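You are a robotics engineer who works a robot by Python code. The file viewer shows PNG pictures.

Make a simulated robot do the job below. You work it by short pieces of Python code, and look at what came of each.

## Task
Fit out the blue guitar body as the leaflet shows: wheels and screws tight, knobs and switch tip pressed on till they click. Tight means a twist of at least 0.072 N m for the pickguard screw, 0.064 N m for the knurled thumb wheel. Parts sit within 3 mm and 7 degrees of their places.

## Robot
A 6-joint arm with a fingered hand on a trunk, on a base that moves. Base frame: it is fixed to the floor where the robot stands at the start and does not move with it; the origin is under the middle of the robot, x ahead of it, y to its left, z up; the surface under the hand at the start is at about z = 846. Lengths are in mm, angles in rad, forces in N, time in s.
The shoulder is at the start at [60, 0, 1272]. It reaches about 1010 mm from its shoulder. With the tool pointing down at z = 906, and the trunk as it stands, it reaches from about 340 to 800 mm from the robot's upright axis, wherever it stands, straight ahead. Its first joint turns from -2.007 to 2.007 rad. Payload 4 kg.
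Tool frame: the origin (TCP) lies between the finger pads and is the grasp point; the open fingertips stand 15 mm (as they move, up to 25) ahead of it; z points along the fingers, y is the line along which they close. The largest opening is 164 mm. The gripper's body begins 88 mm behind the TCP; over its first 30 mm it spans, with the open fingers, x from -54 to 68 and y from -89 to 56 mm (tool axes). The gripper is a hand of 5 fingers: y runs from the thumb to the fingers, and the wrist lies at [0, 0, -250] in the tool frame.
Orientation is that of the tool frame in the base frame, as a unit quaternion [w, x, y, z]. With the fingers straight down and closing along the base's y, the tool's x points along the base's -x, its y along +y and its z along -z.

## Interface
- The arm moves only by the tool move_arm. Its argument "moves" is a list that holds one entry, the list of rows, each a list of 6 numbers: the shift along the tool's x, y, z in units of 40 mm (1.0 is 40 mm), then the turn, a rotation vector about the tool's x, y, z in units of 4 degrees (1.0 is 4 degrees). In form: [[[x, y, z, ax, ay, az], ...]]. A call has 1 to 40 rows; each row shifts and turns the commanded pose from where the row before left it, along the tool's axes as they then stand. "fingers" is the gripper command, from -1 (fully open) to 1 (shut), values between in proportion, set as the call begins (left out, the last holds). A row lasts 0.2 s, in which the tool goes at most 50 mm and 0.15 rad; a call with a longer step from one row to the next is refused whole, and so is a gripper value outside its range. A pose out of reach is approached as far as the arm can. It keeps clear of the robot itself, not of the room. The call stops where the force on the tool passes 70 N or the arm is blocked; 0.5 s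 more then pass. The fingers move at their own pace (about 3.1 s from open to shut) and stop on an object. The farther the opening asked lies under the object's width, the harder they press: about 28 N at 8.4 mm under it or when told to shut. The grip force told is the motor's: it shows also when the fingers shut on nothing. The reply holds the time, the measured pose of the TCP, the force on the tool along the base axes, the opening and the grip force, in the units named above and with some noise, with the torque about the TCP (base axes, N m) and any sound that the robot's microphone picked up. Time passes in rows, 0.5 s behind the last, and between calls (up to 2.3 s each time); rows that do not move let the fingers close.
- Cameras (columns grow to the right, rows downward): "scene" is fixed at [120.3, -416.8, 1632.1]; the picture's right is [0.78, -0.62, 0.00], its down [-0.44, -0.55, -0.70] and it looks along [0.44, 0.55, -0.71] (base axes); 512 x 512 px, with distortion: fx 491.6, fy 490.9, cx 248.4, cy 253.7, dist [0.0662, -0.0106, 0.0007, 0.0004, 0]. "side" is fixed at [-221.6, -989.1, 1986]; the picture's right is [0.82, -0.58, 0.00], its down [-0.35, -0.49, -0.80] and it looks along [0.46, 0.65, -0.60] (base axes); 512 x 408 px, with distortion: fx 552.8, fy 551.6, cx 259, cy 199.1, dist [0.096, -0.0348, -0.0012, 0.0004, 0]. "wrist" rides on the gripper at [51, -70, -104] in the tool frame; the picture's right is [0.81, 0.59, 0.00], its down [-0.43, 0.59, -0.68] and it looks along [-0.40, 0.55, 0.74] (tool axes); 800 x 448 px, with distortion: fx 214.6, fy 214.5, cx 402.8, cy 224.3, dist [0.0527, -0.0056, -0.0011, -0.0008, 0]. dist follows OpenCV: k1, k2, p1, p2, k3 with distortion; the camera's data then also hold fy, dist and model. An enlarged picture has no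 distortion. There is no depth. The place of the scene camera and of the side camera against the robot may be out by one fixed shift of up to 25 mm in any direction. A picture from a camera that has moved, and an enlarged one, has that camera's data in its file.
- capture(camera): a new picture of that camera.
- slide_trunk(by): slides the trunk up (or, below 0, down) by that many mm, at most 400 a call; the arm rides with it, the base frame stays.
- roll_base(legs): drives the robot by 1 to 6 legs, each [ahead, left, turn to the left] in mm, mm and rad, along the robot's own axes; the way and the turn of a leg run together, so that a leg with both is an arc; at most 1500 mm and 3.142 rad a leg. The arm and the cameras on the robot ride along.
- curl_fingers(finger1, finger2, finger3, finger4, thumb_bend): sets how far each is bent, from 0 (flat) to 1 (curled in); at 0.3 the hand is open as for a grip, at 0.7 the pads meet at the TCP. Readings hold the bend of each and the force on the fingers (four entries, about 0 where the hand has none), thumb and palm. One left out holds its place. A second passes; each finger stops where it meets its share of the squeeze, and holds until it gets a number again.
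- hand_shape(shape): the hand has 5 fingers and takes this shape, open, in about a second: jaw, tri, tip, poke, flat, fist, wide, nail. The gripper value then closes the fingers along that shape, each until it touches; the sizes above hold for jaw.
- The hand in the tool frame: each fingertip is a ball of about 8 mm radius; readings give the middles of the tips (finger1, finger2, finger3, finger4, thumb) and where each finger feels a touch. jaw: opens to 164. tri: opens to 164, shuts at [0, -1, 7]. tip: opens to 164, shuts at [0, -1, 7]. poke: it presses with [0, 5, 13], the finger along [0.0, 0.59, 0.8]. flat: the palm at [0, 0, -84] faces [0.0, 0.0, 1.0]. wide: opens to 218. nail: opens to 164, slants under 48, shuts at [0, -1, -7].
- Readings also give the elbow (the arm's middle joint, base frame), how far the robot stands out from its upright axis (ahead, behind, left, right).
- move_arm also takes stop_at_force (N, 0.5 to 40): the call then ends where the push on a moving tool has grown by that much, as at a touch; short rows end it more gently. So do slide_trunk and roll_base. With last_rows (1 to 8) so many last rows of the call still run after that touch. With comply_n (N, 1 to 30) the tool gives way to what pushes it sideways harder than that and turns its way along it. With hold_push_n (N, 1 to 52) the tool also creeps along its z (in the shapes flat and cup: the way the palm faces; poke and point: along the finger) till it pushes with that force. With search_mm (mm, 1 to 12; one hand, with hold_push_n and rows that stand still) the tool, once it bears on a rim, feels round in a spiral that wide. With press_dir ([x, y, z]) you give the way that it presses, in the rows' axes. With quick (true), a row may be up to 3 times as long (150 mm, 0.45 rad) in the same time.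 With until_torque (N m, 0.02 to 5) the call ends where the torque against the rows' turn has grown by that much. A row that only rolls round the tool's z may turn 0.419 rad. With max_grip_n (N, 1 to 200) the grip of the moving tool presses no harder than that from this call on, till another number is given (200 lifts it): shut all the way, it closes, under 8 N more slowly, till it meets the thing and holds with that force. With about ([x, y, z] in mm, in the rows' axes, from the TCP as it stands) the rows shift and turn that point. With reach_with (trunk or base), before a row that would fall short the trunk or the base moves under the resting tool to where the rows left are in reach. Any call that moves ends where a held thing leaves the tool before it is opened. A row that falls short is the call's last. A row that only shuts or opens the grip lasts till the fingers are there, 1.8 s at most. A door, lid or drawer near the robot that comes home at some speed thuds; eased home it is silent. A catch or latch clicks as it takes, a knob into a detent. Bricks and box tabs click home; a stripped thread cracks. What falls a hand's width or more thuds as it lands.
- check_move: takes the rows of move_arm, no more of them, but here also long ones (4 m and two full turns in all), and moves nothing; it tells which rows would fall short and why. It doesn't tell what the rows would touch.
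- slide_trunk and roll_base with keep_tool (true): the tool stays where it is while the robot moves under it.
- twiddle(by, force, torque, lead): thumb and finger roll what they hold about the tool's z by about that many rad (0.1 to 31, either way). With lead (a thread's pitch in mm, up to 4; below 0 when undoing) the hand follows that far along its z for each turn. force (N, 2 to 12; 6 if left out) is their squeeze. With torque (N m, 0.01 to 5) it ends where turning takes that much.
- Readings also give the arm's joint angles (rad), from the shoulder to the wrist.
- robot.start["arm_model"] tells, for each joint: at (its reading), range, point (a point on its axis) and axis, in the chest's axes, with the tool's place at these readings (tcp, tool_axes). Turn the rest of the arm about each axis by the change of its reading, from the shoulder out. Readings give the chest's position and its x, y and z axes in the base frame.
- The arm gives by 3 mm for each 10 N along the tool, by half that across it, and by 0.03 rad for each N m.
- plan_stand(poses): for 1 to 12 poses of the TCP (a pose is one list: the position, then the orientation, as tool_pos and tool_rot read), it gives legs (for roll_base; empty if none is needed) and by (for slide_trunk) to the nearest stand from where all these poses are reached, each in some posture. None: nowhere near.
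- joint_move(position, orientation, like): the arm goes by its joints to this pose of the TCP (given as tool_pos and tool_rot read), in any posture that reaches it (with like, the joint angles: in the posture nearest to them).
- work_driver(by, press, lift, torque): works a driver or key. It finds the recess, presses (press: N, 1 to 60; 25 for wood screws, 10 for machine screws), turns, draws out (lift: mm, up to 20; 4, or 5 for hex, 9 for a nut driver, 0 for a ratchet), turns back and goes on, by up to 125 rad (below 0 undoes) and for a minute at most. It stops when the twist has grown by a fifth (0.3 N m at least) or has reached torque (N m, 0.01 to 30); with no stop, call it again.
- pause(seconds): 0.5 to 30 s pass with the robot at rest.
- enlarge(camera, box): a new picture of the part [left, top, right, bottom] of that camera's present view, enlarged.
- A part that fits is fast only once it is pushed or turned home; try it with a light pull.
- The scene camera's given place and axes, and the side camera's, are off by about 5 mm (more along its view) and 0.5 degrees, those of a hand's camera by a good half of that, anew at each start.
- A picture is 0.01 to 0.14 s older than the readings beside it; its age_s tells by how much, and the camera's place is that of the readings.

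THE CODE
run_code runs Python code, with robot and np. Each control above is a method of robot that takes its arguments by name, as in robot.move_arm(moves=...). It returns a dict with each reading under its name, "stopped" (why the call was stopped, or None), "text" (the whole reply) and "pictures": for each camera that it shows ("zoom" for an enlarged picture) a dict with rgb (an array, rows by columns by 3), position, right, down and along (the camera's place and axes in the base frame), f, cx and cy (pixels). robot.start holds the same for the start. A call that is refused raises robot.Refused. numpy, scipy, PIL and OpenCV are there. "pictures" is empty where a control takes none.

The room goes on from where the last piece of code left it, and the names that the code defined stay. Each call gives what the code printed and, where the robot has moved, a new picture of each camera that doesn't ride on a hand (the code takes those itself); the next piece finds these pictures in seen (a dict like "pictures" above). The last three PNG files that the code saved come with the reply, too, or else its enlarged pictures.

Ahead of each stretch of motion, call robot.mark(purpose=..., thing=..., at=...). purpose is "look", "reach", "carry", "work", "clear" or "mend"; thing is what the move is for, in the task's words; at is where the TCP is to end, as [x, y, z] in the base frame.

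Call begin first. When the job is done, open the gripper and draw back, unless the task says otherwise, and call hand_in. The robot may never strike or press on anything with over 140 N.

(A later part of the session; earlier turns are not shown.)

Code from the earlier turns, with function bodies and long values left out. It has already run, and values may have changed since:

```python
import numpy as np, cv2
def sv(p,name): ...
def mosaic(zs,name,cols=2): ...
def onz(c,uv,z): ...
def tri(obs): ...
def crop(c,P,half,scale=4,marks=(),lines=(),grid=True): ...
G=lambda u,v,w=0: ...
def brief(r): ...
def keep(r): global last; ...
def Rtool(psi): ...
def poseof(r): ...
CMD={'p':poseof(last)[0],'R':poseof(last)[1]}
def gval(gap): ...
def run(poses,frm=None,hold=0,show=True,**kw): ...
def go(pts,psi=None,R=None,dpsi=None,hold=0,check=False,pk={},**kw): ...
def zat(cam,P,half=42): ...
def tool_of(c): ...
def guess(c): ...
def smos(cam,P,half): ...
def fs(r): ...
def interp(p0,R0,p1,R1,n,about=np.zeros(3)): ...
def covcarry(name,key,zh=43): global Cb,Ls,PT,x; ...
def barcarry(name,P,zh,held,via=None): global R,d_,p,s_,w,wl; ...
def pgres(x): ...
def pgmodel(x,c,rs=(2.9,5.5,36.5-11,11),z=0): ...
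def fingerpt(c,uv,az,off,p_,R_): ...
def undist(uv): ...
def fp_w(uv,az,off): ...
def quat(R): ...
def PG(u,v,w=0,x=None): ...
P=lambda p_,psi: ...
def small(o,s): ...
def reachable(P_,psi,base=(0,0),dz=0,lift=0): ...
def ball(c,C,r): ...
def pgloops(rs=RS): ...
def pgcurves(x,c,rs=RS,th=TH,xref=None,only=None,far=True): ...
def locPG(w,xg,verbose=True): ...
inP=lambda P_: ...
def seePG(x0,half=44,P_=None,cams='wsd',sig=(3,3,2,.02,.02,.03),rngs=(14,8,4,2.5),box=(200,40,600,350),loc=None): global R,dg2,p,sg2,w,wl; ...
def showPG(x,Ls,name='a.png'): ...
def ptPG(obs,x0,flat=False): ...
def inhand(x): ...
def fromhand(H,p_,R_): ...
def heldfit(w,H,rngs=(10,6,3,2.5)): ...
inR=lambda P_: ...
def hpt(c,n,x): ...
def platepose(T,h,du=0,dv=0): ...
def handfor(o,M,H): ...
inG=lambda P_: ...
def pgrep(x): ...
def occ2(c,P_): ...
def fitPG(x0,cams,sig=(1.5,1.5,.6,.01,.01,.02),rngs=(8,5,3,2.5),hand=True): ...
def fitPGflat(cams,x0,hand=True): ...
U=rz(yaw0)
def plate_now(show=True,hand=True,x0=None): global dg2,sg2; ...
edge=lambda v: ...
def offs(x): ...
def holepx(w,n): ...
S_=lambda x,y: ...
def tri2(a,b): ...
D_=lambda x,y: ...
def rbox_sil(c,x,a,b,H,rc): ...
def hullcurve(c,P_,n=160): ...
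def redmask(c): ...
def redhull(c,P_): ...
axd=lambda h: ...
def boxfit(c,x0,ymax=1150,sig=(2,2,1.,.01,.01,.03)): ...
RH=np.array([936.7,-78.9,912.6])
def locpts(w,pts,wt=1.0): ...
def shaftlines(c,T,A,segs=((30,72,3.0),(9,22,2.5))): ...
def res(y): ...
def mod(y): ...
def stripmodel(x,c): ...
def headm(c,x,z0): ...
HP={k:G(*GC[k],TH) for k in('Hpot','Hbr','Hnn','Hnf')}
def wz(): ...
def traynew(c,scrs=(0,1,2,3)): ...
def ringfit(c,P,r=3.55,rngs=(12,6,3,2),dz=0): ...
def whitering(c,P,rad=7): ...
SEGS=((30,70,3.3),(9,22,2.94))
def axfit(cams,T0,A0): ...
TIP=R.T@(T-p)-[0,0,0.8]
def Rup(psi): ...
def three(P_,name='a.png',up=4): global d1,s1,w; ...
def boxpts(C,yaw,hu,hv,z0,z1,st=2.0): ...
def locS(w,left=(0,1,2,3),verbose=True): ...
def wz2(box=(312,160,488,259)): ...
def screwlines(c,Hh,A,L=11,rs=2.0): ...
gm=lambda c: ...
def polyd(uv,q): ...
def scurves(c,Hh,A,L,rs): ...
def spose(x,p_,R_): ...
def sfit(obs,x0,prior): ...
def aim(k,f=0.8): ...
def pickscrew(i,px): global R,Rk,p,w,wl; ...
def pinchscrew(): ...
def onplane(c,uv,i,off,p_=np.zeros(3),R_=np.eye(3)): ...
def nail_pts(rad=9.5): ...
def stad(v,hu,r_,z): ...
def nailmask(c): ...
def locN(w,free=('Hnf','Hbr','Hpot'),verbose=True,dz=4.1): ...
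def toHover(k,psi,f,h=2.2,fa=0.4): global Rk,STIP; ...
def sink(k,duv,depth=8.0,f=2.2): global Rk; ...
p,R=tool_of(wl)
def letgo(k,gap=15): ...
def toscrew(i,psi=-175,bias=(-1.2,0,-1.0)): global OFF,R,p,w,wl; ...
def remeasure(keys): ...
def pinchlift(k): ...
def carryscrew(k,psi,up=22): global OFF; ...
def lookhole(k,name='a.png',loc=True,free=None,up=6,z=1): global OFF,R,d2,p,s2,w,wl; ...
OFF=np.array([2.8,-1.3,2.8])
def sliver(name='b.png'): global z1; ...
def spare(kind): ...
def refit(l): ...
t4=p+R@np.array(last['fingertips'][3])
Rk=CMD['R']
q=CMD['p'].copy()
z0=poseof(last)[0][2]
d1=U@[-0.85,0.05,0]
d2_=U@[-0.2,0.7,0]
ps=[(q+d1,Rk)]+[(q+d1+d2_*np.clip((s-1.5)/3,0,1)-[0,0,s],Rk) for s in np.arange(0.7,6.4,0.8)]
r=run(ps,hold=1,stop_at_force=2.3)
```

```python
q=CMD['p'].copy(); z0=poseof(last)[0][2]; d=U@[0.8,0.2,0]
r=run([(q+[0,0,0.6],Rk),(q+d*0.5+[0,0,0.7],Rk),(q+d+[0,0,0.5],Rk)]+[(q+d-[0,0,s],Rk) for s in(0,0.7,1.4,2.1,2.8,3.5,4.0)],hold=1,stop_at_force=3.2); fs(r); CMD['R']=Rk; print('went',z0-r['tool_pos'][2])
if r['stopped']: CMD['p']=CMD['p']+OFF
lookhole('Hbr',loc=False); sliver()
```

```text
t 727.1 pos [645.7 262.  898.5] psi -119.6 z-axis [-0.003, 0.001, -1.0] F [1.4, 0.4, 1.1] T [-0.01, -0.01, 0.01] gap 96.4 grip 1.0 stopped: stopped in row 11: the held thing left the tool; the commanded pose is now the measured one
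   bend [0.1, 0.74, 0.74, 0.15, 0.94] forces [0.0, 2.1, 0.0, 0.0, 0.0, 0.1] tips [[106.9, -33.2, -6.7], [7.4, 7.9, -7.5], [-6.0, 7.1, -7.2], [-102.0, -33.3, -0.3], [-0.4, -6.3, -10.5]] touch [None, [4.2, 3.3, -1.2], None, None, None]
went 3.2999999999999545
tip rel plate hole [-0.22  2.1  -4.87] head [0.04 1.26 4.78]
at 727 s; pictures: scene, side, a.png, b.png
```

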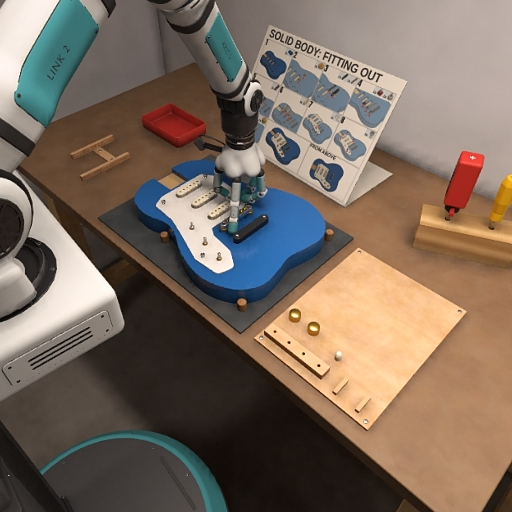

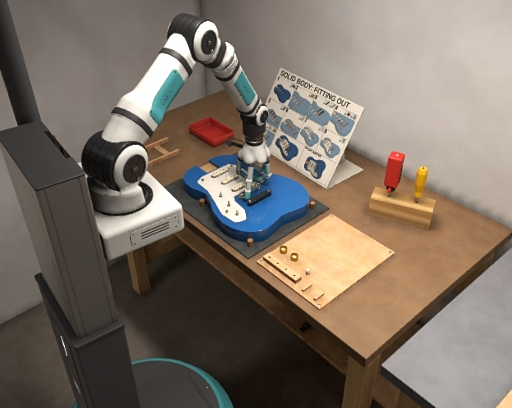

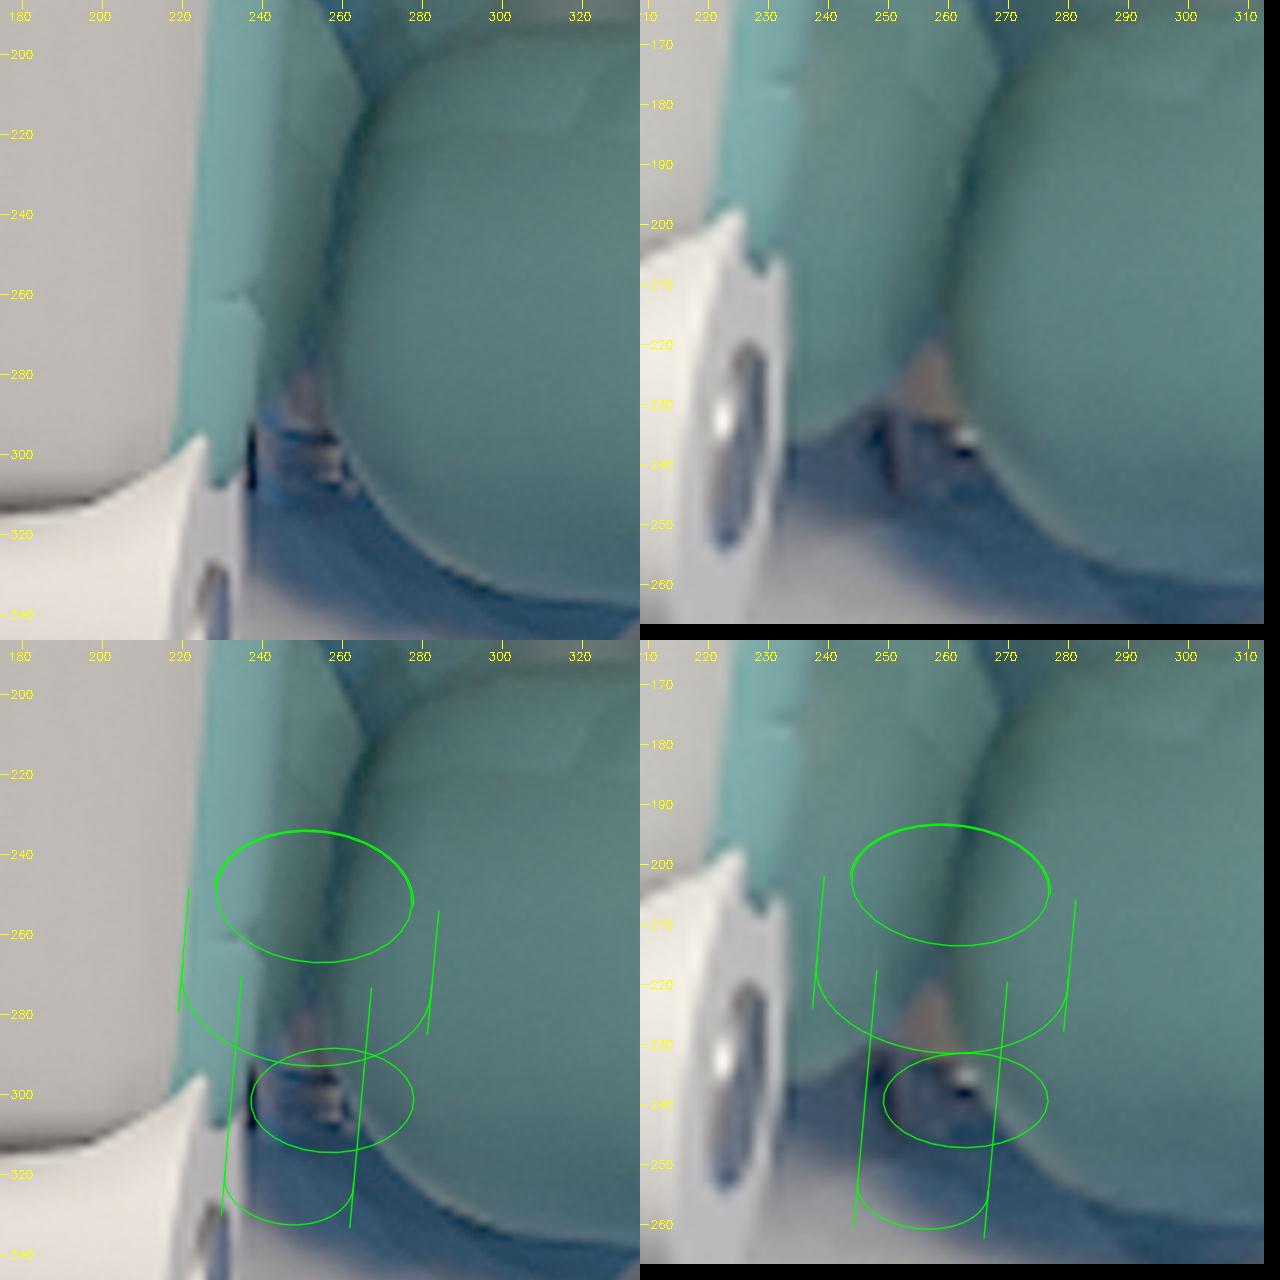

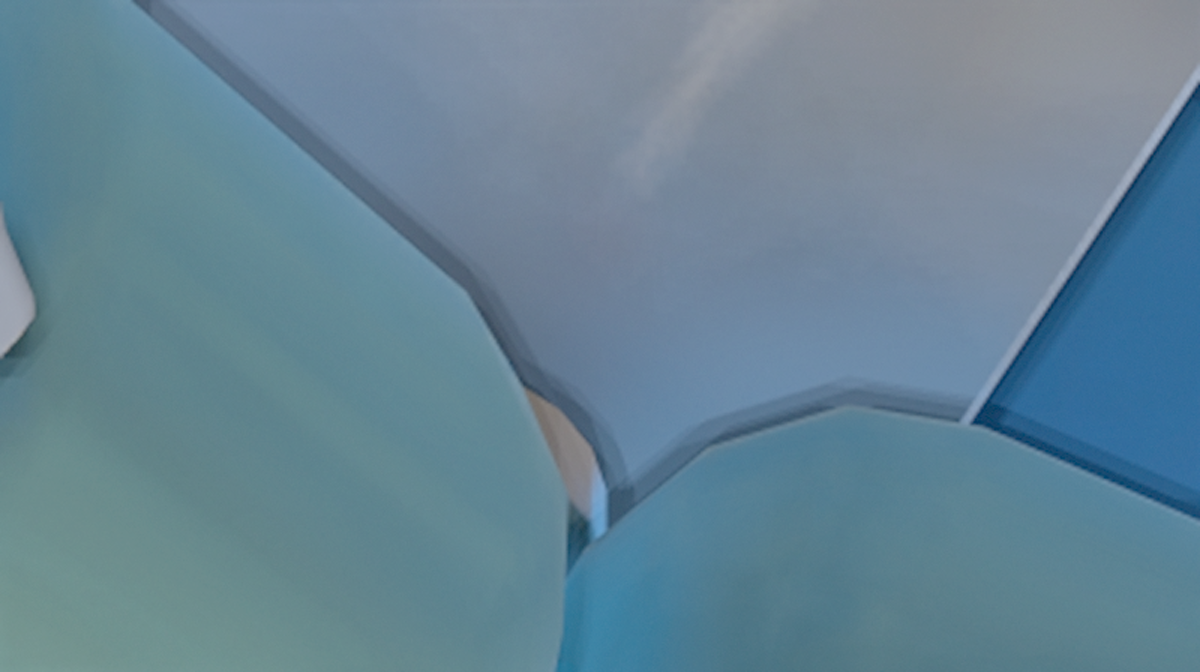

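```python
robot.mark(purpose='clear',thing='pickguard screw',at=(poseof(last)[0]+[0,0,45]).tolist())
q=CMD['p'].copy()
r=run([(q+[0,0,s],Rk) for s in(0.3,1.2,2.2)],hold=1,fingers=gval(13)); fs(r)
k='Hbr'; s2=zat('scene',HP[k]+[0,0,8],10); d2=zat('side',HP[k]+[0,0,8],10)
mosaic([crop(gm(c_),HP[k]+[0,0,6],h_,sc,lines=list(scurves(c_,HP[k]+[0,0,4.7],np.array([0,0,-1.]),4.7,2.37).values())*j) for j in(0,1) for c_,h_,sc in((s2,80,3.5),(d2,56,5))],'a.png')
```

```text
t 728.4 pos [645.6 262.6 901.3] psi -119.6 z-axis [-0.003, 0.001, -1.0] F [1.1, -0.2, -0.4] T [-0.01, 0.0, 0.0] gap 12.9 grip 0.1 stopped: None
   bend [0.0, 0.72, 0.72, 0.0, 0.61] forces [0.0, 0.0, 0.1, 0.0, 0.1, 0.0] tips [[112.4, -36.5, -10.8], [9.0, 11.7, -8.5], [-9.2, 12.3, -7.2], [-113.2, -37.4, -11.8], [0.3, -15.3, -6.7]] touch None
at 728 s; pictures: scene, side, a.png
```

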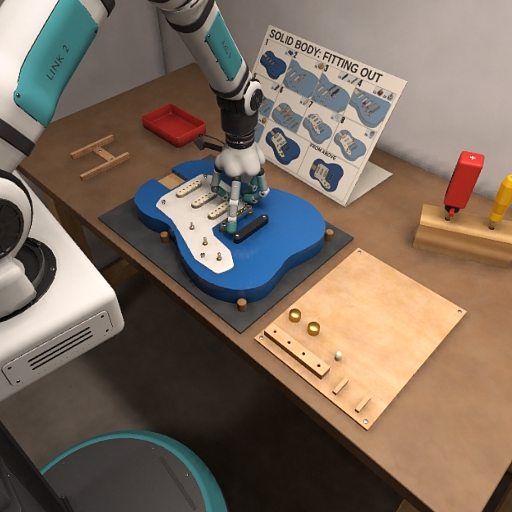

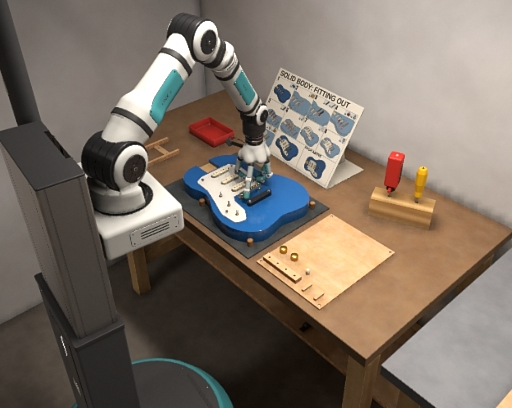

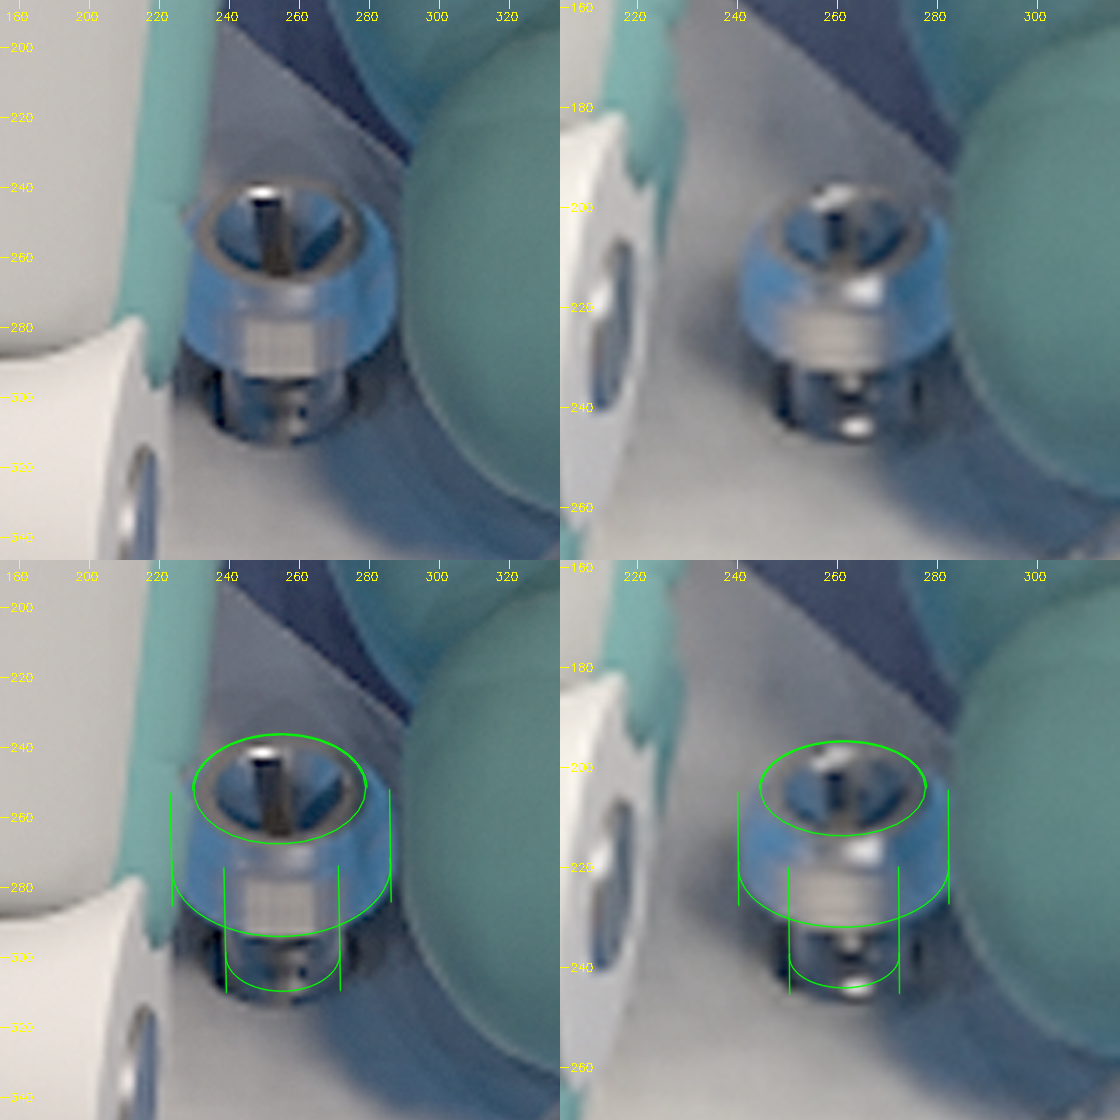

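```python
q=poseof(last)[0]+OFF; CMD['p']=q
r=go([q+[0,0,70]],pk=dict(v=25,acc=6,vend=10))
robot.mark(purpose='reach',thing='electric driver',at=[928.5,-78.5,977.5])
r=keep(robot.hand_shape(shape='jaw')); brief(r)
OFF=np.array([3.5,-3.0,3.9]); CMD['p']=poseof(r)[0]+OFF
Rd=Rup(-164); over=RH-Rd@TIP; over[2]=1100; print(over)
r=go([[over[0]-112-40,20,1085],over-[112,0,0]],-164,fingers=gval(64),max_grip_n=200,pk=dict(v=42,blend=60))
if not r['stopped']:
    r=keep(robot.roll_base(legs=[[112,0,0]])); brief(r); print(r['robot x, y, heading']); fs(r)
    OFF=np.array([4.2,-3.0,3.8]); CMD['p']=poseof(r)[0]+OFF
top=np.r_[RH[:2],1069.5]
w=wz2((290,170,510,293)); s2=zat('scene',top,18); d2=zat('side',top,14); c=guess(w)
mosaic([crop(c,top,150,2,marks=[top]),crop(s2,top,100,3,marks=[top]),crop(d2,top,100,3,marks=[top])],'a.png',3)
s_=smos('scene',G(-30,10,10),66); sv(s_,'b.png')
```

```text
t 729.8 pos [645.8 261.2 971.7] psi -119.6 z-axis [-0.002, -0.001, -1.0] F [-0.6, 0.3, -0.3] T [0.02, -0.01, 0.0] gap 12.9 grip 0.1 stopped: None
t 730.7 pos [646.2 261.4 971.2] psi -119.6 z-axis [-0.003, 0.001, -1.0] F [-0.4, -0.3, 0.1] T [0.02, -0.02, -0.01] gap 156.5 grip 0.0 stopped: None
[ 933.02  -82.42 1100.  ]
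t 734.1 pos [ 820.8  -79.2 1095.7] psi -163.6 z-axis [-0.006, 0.001, -1.0] F [-0.2, -0.7, -0.5] T [0.0, 0.02, 0.01] gap 62.2 grip 0.0 stopped: None
t 735.9 pos [ 930.8  -78.1 1095.3] psi -163.4 z-axis [-0.008, 0.001, -1.0] F [0.9, 0.2, -0.8] T [-0.01, 0.05, 0.0] gap 62.2 grip 0.1 stopped: None
[173.1, 70.8, 0.003]
   bend [0.55, 0.54, 0.55, 0.55, 0.55] forces [0.1, 0.1, 0.0, 0.1, 0.1, 0.0] tips [[39.1, -12.3, 6.7], [23.9, 31.9, 5.4], [-23.1, 32.0, 7.4], [-37.5, -12.3, 6.7], [-0.1, -40.0, 7.6]] touch None
at 736 s; pictures: scene, side, a.png, b.png
```

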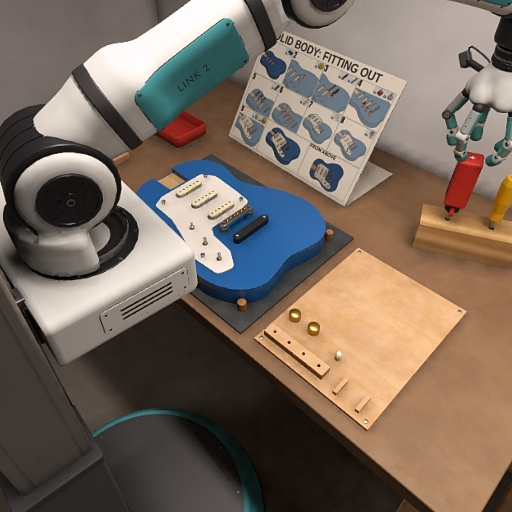

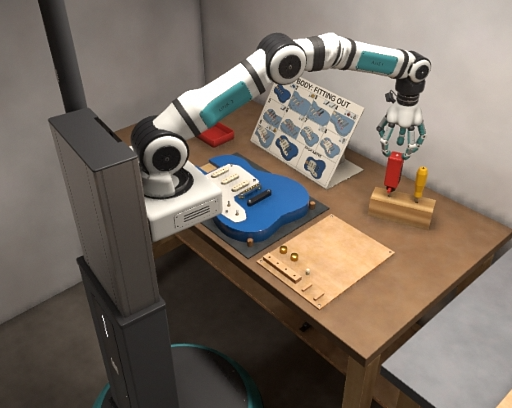

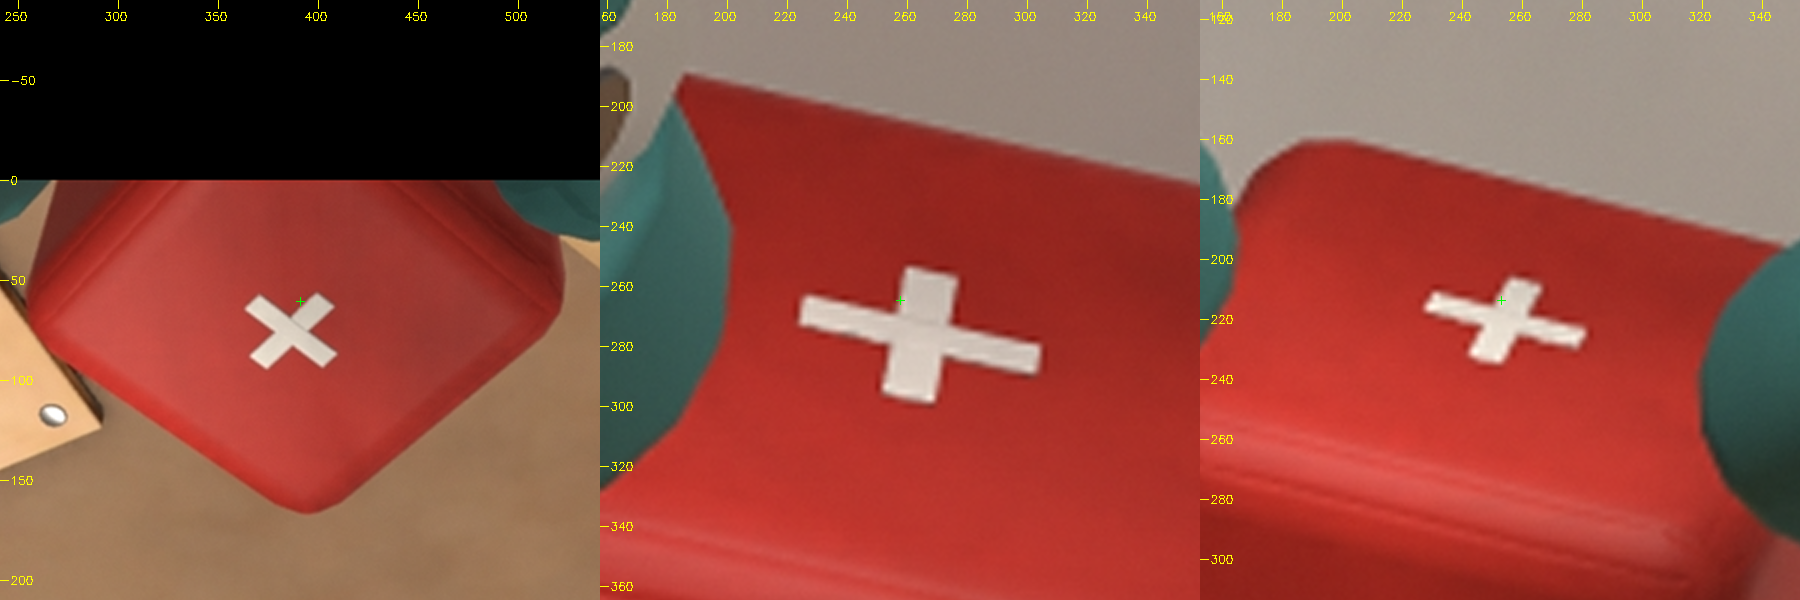

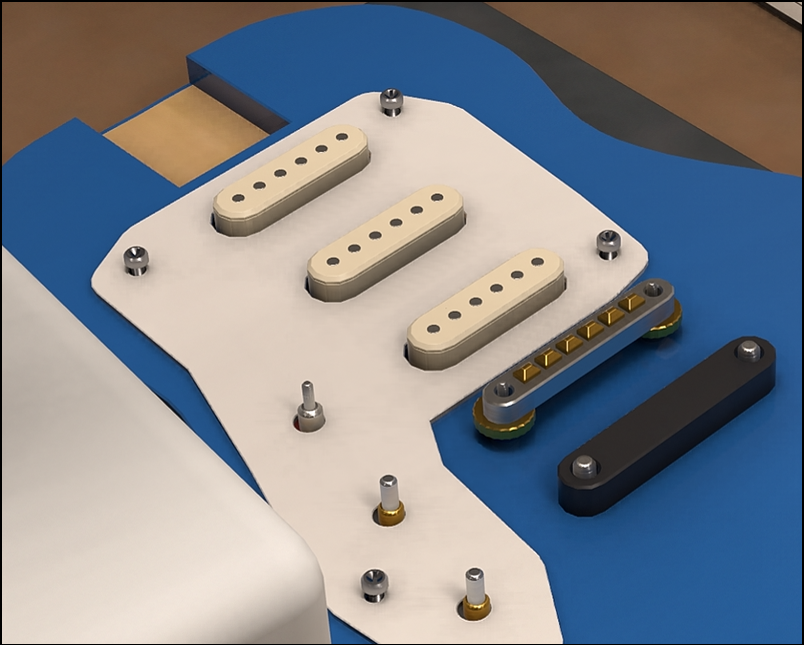

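```python
p,R=tool_of(c); Tt=tri([(s2,(264.5,276.3)),(d2,(254.5,220.3))]); Tw=onz(c,(386.5,75),1069.5); Ts=onz(s2,(264.5,276.3),1069.5); print(Tt,Tw,Ts,tri([(s2,(264.5,276.3)),(c,(386.5,75))]),p,CMD['p'])
# axis at finger height, relative to the hand as the wrist camera sees it
axis=Tw[:2]+0.4*(RH[:2]-Ts[:2]); d=axis-(p+R@[1,-0.5,0])[:2]; print(d)
q=CMD['p']+np.r_[d,0]; Rk=Rtool(-164)
ps=interp(CMD['p'],CMD['R'],q-[0,0,108],Rk,8)
ps=[(np.r_[q[:2],a[2]],b) for a,b in ps]
r=run(ps); fs(r)
r=run([(q-[0,0,s],Rk) for s in(112,115,117,118.5,120,121.5,123)],stop_at_force=3); fs(r); CMD['R']=Rk
mosaic([zat('scene',RH+[0,0,70],50),zat('side',RH+[0,0,70],50)],'a.png'); sv(robot.capture(camera='wrist')['pictures']['wrist'],'b.png')
```

```text
[ 934.43  -81.3  1069.99] [ 934.71  -81.77 1069.5 ] [ 935.09  -81.02 1069.5 ] [ 934.73  -81.36 1069.87] [ 935.17  -80.75 1097.77] [ 935.   -81.1 1099.1]
[-0.63 -0.94]
t 738.0 pos [928.5 -77.6 986.9] psi -163.4 z-axis [-0.006, 0.001, -1.0] F [-0.2, 0.0, -0.7] T [0.01, 0.04, -0.01] gap 62.2 grip 0.0 stopped: None
   bend [0.55, 0.54, 0.55, 0.55, 0.55] forces [0.1, 0.1, 0.0, 0.1, 0.0, 0.0] tips [[39.1, -12.3, 6.7], [23.9, 31.9, 5.4], [-23.1, 32.0, 7.4], [-37.5, -12.3, 6.7], [-0.1, -40.0, 7.6]] touch None
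t 739.5 pos [928.8 -77.7 978. ] psi -163.4 z-axis [-0.006, 0.001, -1.0] F [0.1, 1.2, 2.0] T [-0.01, 0.01, 0.02] gap 62.2 grip 0.1 stopped: stopped in row 5: the force on the tool changed by as much as was asked; the commanded pose now lies on the row's line, as far along as the tool got
   bend [0.55, 0.54, 0.55, 0.55, 0.55] forces [0.0, 0.0, 0.1, 0.0, 0.1, 1.8] tips [[39.1, -12.3, 6.7], [23.9, 31.9, 5.4], [-23.1, 32.0, 7.4], [-37.5, -12.3, 6.7], [-0.1, -40.0, 7.6]] touch None
at 740 s; pictures: scene, side, a.png, b.png
```

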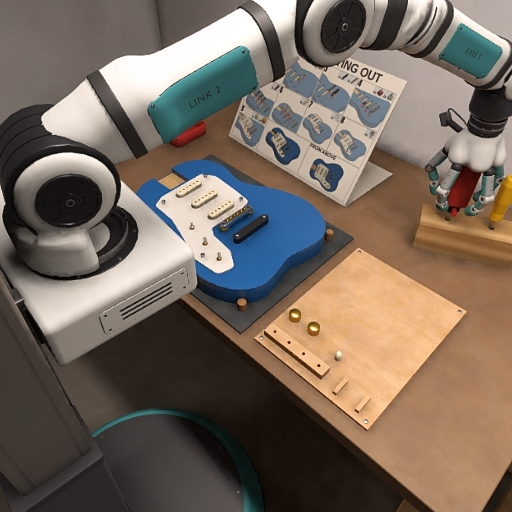

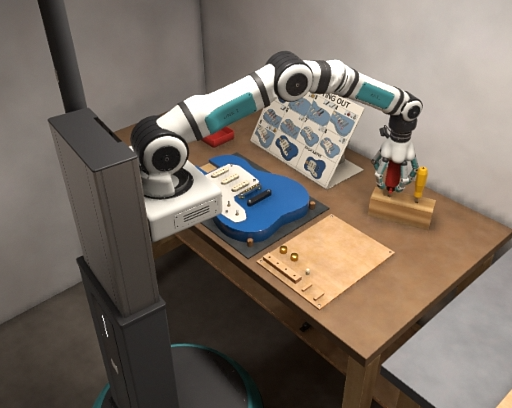

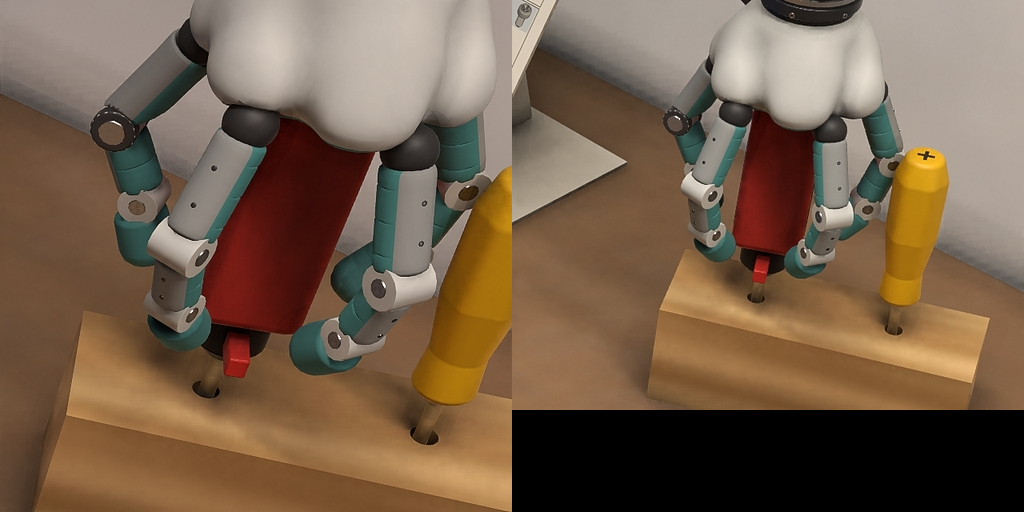

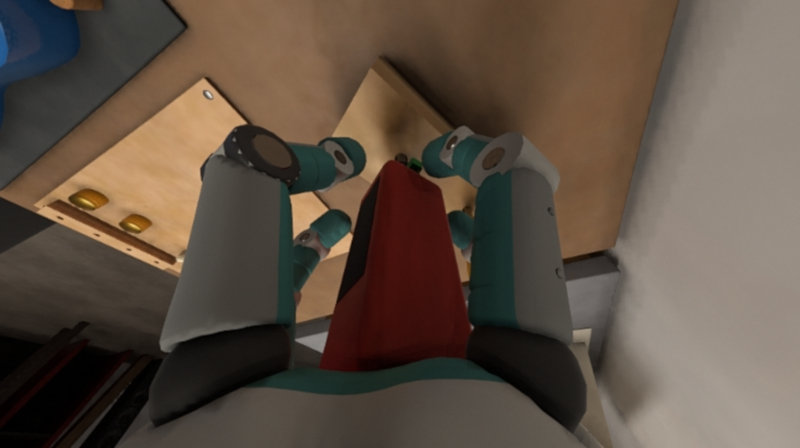

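```python
CMD['p']=poseof(last)[0]+OFF
r=run([],hold=4,fingers=1,max_grip_n=200); fs(r); print(r.get('mean force'))
robot.mark(purpose='carry',thing='electric driver',at=(HP['Hbr']+[0,0,148]-OFF).tolist())
if min(r['finger forces'][:5])>8:
    q=CMD['p'].copy()
    r=run([(q+[0,0,s],Rk) for s in(3,8,15,25,37,50,62,72,79,82)],hold=2,stop_at_force=15); fs(r); print(r.get('mean force'))
w=wz(); p,R=poseof(last); p=p+OFF; T=p+R@TIP; s1=zat('scene',T+[0,0,25],26); d1=zat('side',T+[0,0,25],22)
mosaic([crop(s1,T+[0,0,15],150,2,marks=[RH,T]),crop(d1,T+[0,0,15],100,3,marks=[RH,T]),crop(guess(w),(392,235),100,3,marks=[RH,T])],'a.png',3)
sv(robot.capture(camera='wrist')['pictures']['wrist'],'b.png')
```

```text
t 743.8 pos [928.4 -79.2 977.7] psi -163.4 z-axis [-0.008, 0.001, -1.0] F [-1.4, -0.2, 0.6] T [0.04, 0.08, 0.01] gap 43.8 grip 28.0 stopped: None
   bend [0.58, 0.6, 0.64, 0.62, 0.59] forces [16.8, 18.6, 16.1, 14.8, 14.6, 7.5] tips [[31.7, -10.9, 6.1], [17.1, 22.7, 5.9], [-12.6, 17.3, 5.7], [-24.0, -10.1, 5.6], [0.6, -28.9, 5.4]] touch [[26.4, -7.7, 5.8], [14.1, 19.4, 5.6], [-9.2, 14.3, 6.5], [-20.7, -5.5, 6.0], [2.6, -24.8, 5.5]]
[-0.23, 0.11, 1.66]
t 747.8 pos [ 930.3  -79.5 1059.9] psi -163.4 z-axis [-0.008, 0.001, -1.0] F [-0.2, -0.1, -3.1] T [0.0, 0.0, -0.01] gap 43.9 grip 27.6 stopped: None
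   bend [0.58, 0.6, 0.64, 0.62, 0.59] forces [24.5, 29.4, 24.2, 23.7, 19.6, 9.1] tips [[31.7, -10.9, 6.1], [17.9, 23.4, 6.7], [-12.0, 16.1, 6.1], [-23.3, -9.2, 5.1], [-0.2, -27.8, 4.9]] touch [[27.8, -8.7, 6.0], [14.9, 20.3, 5.2], [-9.0, 13.6, 5.2], [-20.9, -4.6, 4.8], [2.6, -25.1, 5.5]]
[-0.24, 0.03, -2.71]
at 748 s; pictures: scene, side, a.png, b.png
```

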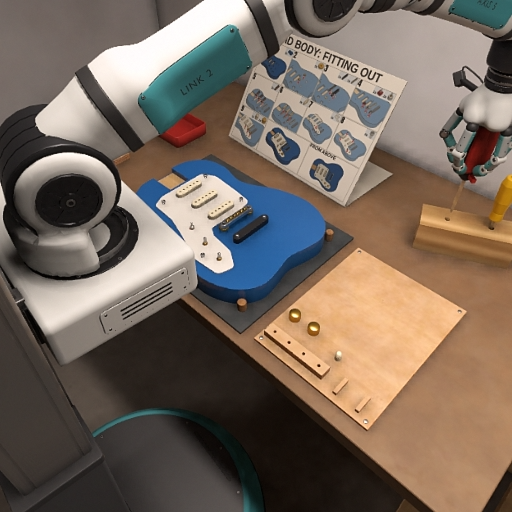

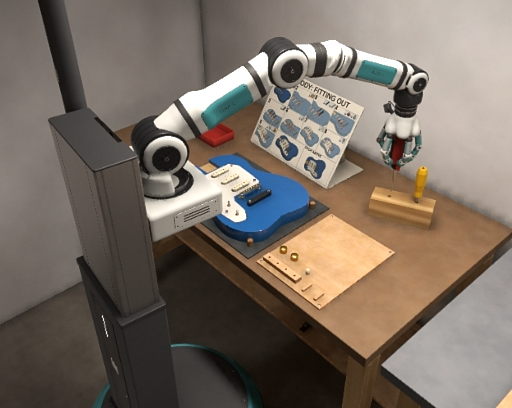

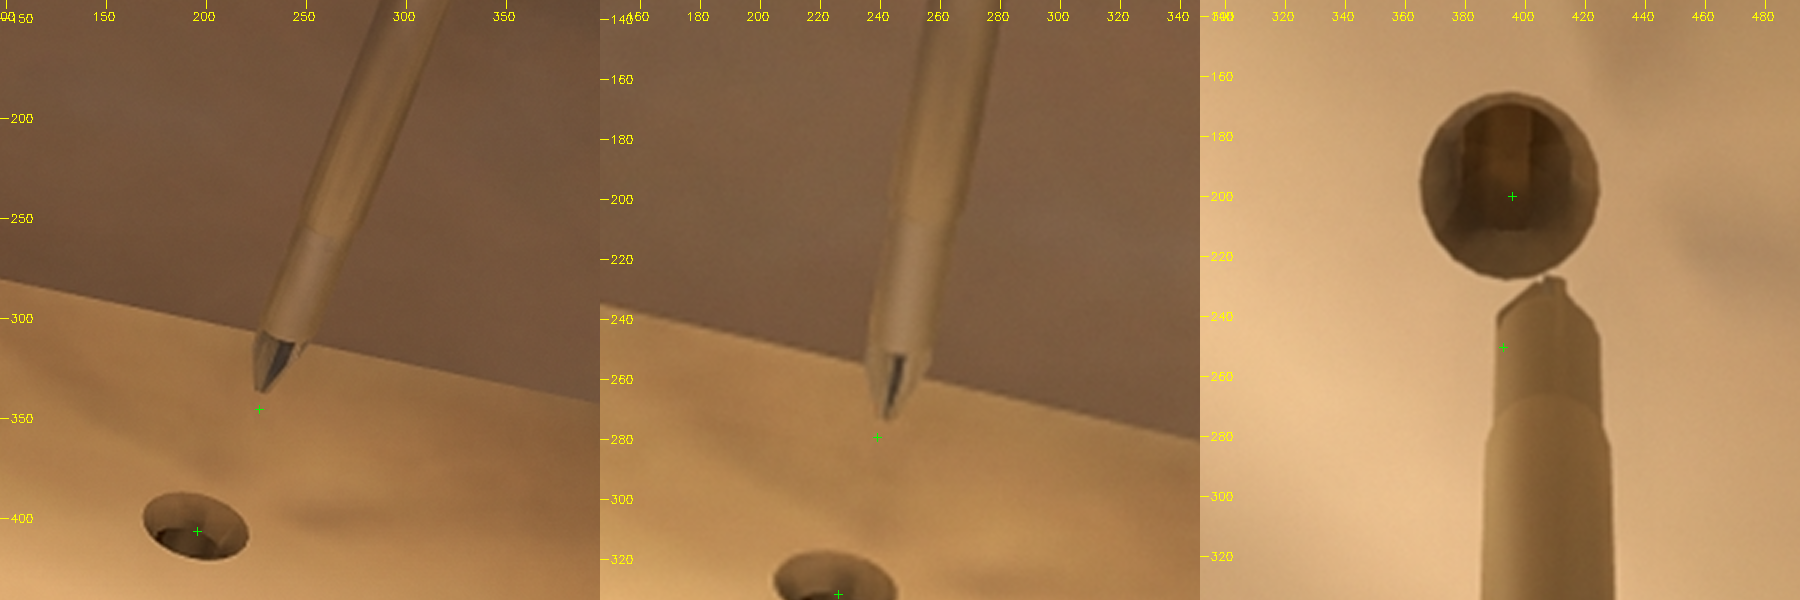

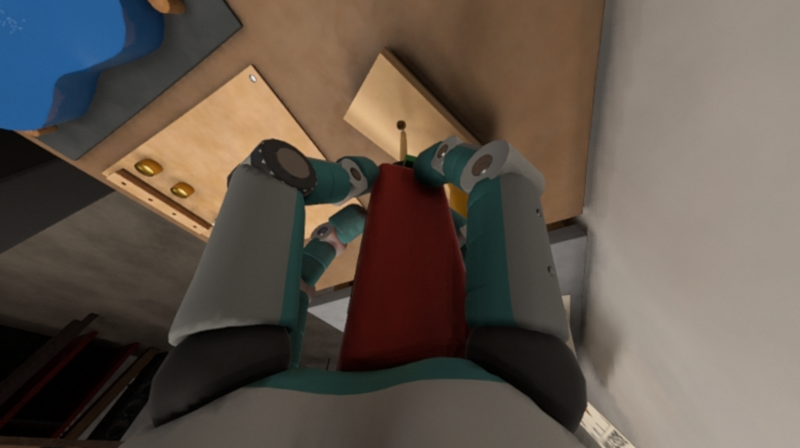

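```python
wl=locpts(w,[(RH+[0.1,0.4,0],(395,196.5))]); p,R=tool_of(wl)
Tm=tri([(wl,(408.5,229)),(s1,(227.5,336))]); print(Tm,R.T@(Tm-p))
s3=zat('scene',Tm+[0,0,50],30); d3=zat('side',Tm+[0,0,50],26)
T,A=axfit([s3,d3,wl],Tm,R@np.array([-0.02,0.02,-1.])); print(T,A.tolist(),'tool',R.T@(T-p),(R.T@A).tolist())
mosaic([crop(c_,T+[0,0,45],h_,sc,lines=shaftlines(c_,T,A,SEGS)) for c_,h_,sc in((s3,220,1.4),(d3,190,1.6),(wl,150,2))],'a.png',3)
mosaic([zat('scene',p+[0,0,0],40),zat('side',p+[0,0,0],32),wz()],'b.png')
```

```text
located [ 934.21  -81.81 1063.38] -163.47 minus reading [ 3.91 -2.31  3.48] [0. 0.]
[939.47 -78.86 931.02] [  6.89  -0.97 132.31]
edgefit n 204 med|r| 0.28 inl 0.84
[939.31 -78.88 931.02] [0.003610256954667615, -0.012519338779772163, 0.9999151124976753] tool [  6.73  -0.99 132.31] [-0.00772932906476649, 0.010305080001649683, -0.9999170279570043]
at 748 s; pictures: a.png, b.png
```

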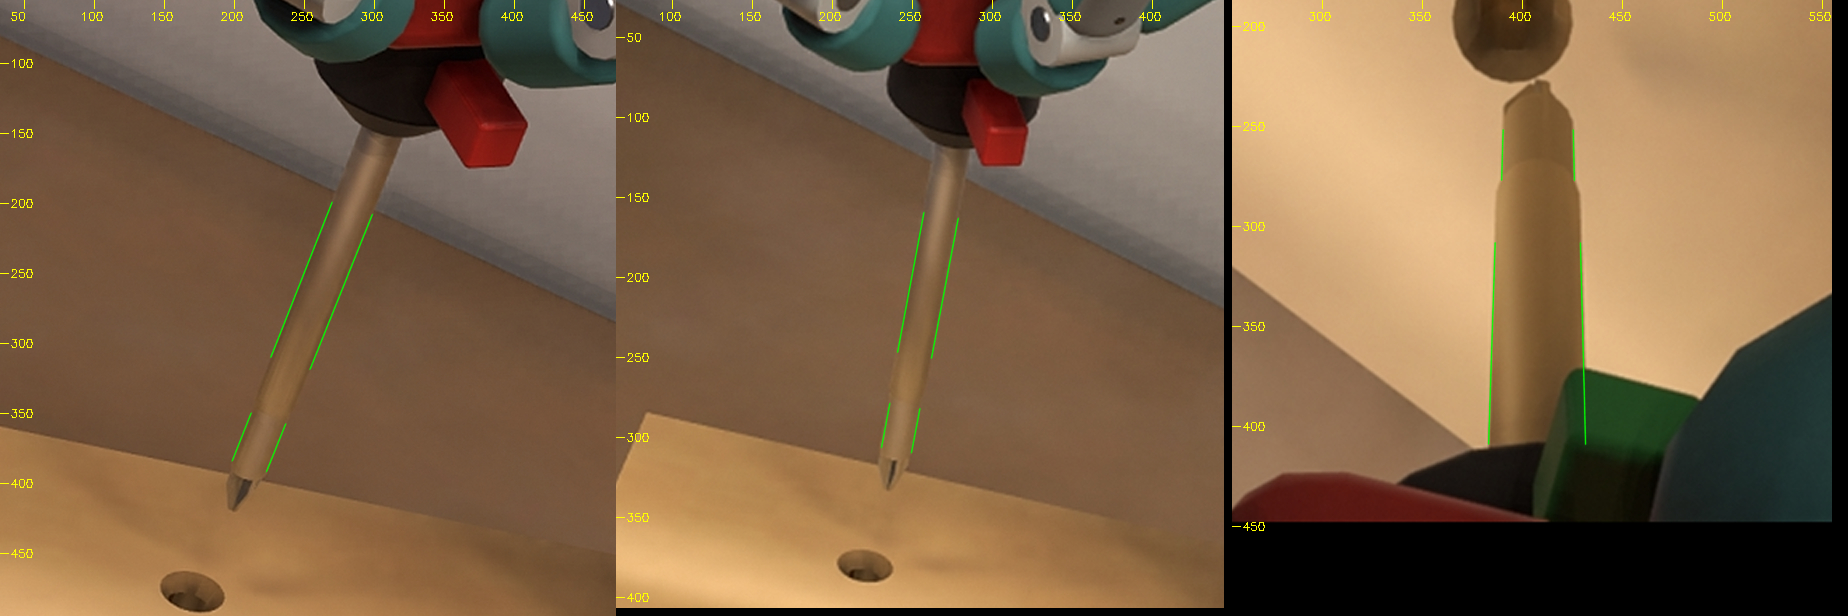

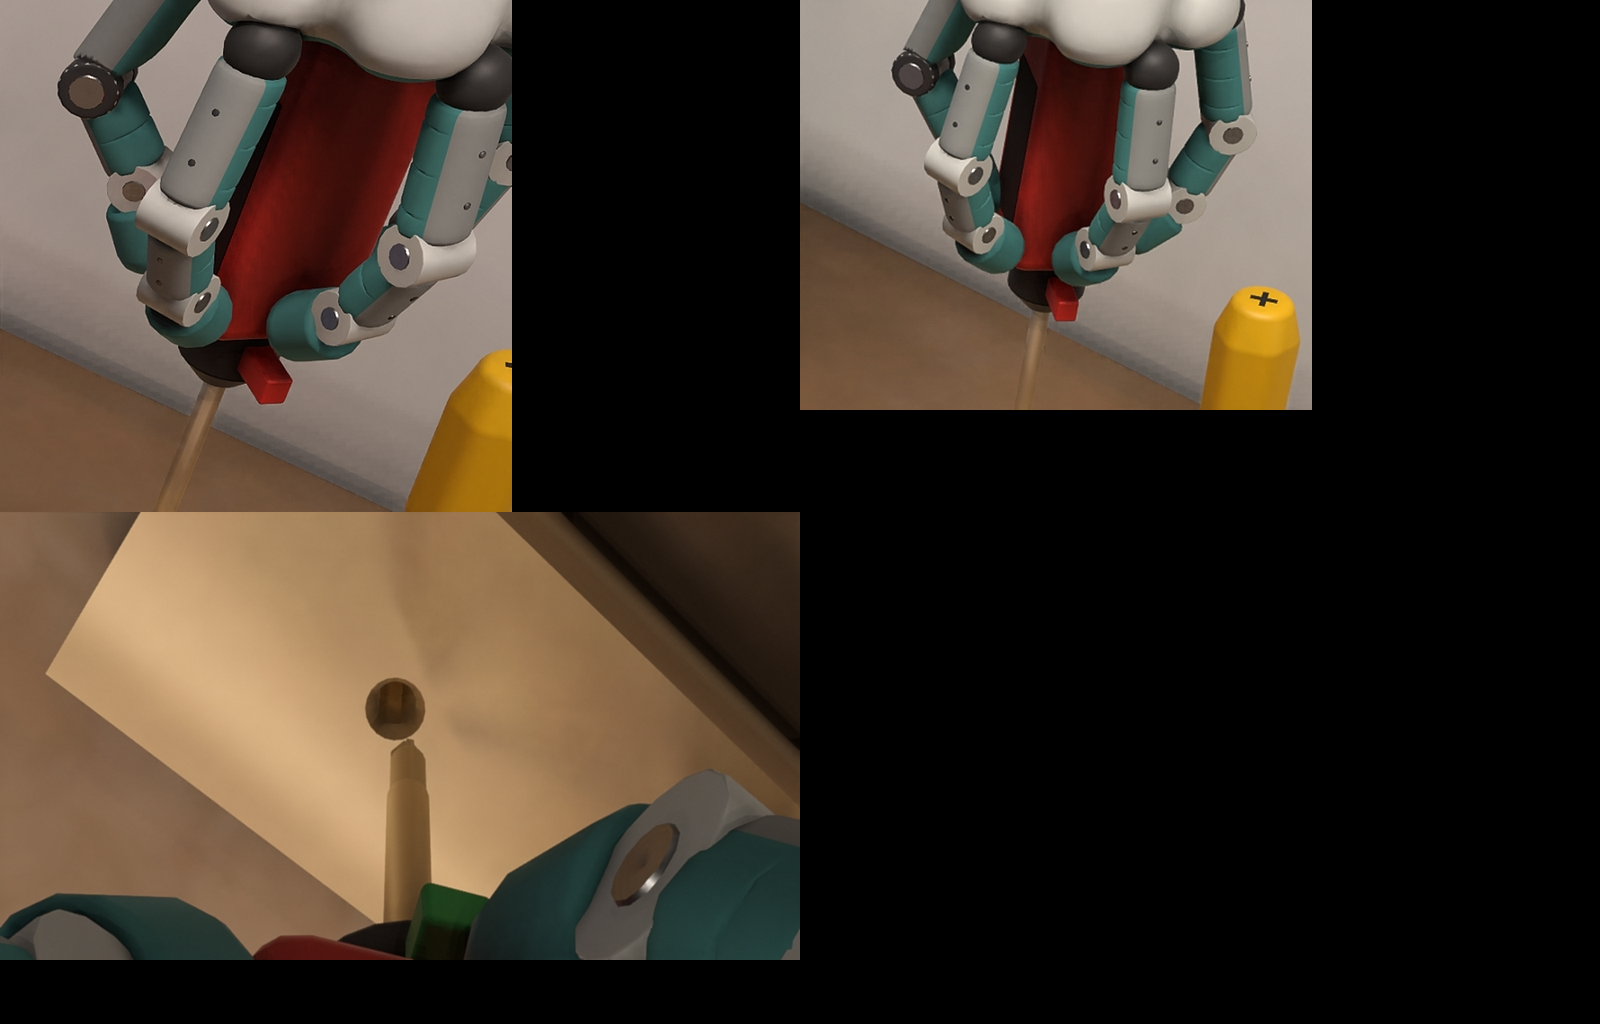

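```python
TIP=R.T@(T-p)-[0,0,0.6]; AX=R.T@A; DRV3=dict(TIP=TIP.copy(),AX=AX.copy())
HT={k:HP[k]+[0,0,8.7] for k in HP}
r=keep(robot.roll_base(legs=[[-112,0,0]])); brief(r); print(r['robot x, y, heading'])
OFF=np.array([2.8,-2.8,3.9]); CMD['p']=poseof(r)[0]+OFF
def overhead(k,psi,h=9,via=(),v=38):
    global Rk
    Rk=Rup(psi); tgt=HT[k]+[0,0,h]-Rk@TIP
    robot.mark(purpose='reach',thing='pickguard screw',at=(tgt-OFF-[0,0,h+3]).tolist())
    d=(tgt-CMD['p'])[:2]; d/=np.linalg.norm(d)
    return go(list(via)+[[*(tgt[:2]-d*8),tgt[2]+28],tgt],R=Rk,hold=1,pk=dict(v=v,acc=9,blend=25))
r=overhead('Hbr',-160); fs(r)
def lookhead(k,name='a.png'):
    global w,s1,d1,p,R,c
    w=wz(); s1=zat('scene',HT[k]+[0,0,4],12); d1=zat('side',HT[k]+[0,0,4],12); c=guess(w); p,R=tool_of(c); T=p+R@TIP; print('tip by reading',T-HT[k])
    mosaic([crop(gm(s1),HT[k]+[0,0,4],100,3,marks=[HT[k],T]),crop(gm(d1),HT[k]+[0,0,4],75,4,marks=[HT[k],T]),crop(gm(c),(405,220),60,5,marks=[HT[k],T])],name,3)
lookhead('Hbr')
```

```text
t 749.4 pos [ 816.8  -79.6 1061.2] psi -163.6 z-axis [-0.006, 0.001, -1.0] F [-1.3, -0.1, -2.9] T [-0.01, 0.01, 0.06] gap 43.5 grip 27.5 stopped: None
[62.1, 68.4, -0.0]
t 753.4 pos [ 639.4  261.3 1040.3] psi -159.5 z-axis [-0.014, -0.011, -1.0] F [-0.2, -0.7, -3.6] T [0.0, 0.02, 0.0] gap 43.1 grip 28.4 stopped: None
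   bend [0.58, 0.6, 0.64, 0.62, 0.59] forces [25.5, 30.4, 26.2, 23.7, 17.6, 7.5] tips [[30.5, -9.6, 5.8], [18.2, 23.9, 6.4], [-12.0, 16.1, 6.1], [-23.9, -7.6, 6.7], [-0.2, -27.8, 4.9]] touch [[28.3, -6.7, 6.8], [14.6, 20.6, 5.5], [-9.8, 14.1, 5.3], [-19.6, -4.5, 6.2], [3.4, -24.8, 4.7]]
tip by reading [-3.8   0.15  7.01]
at 753 s; pictures: scene, side, a.png
```

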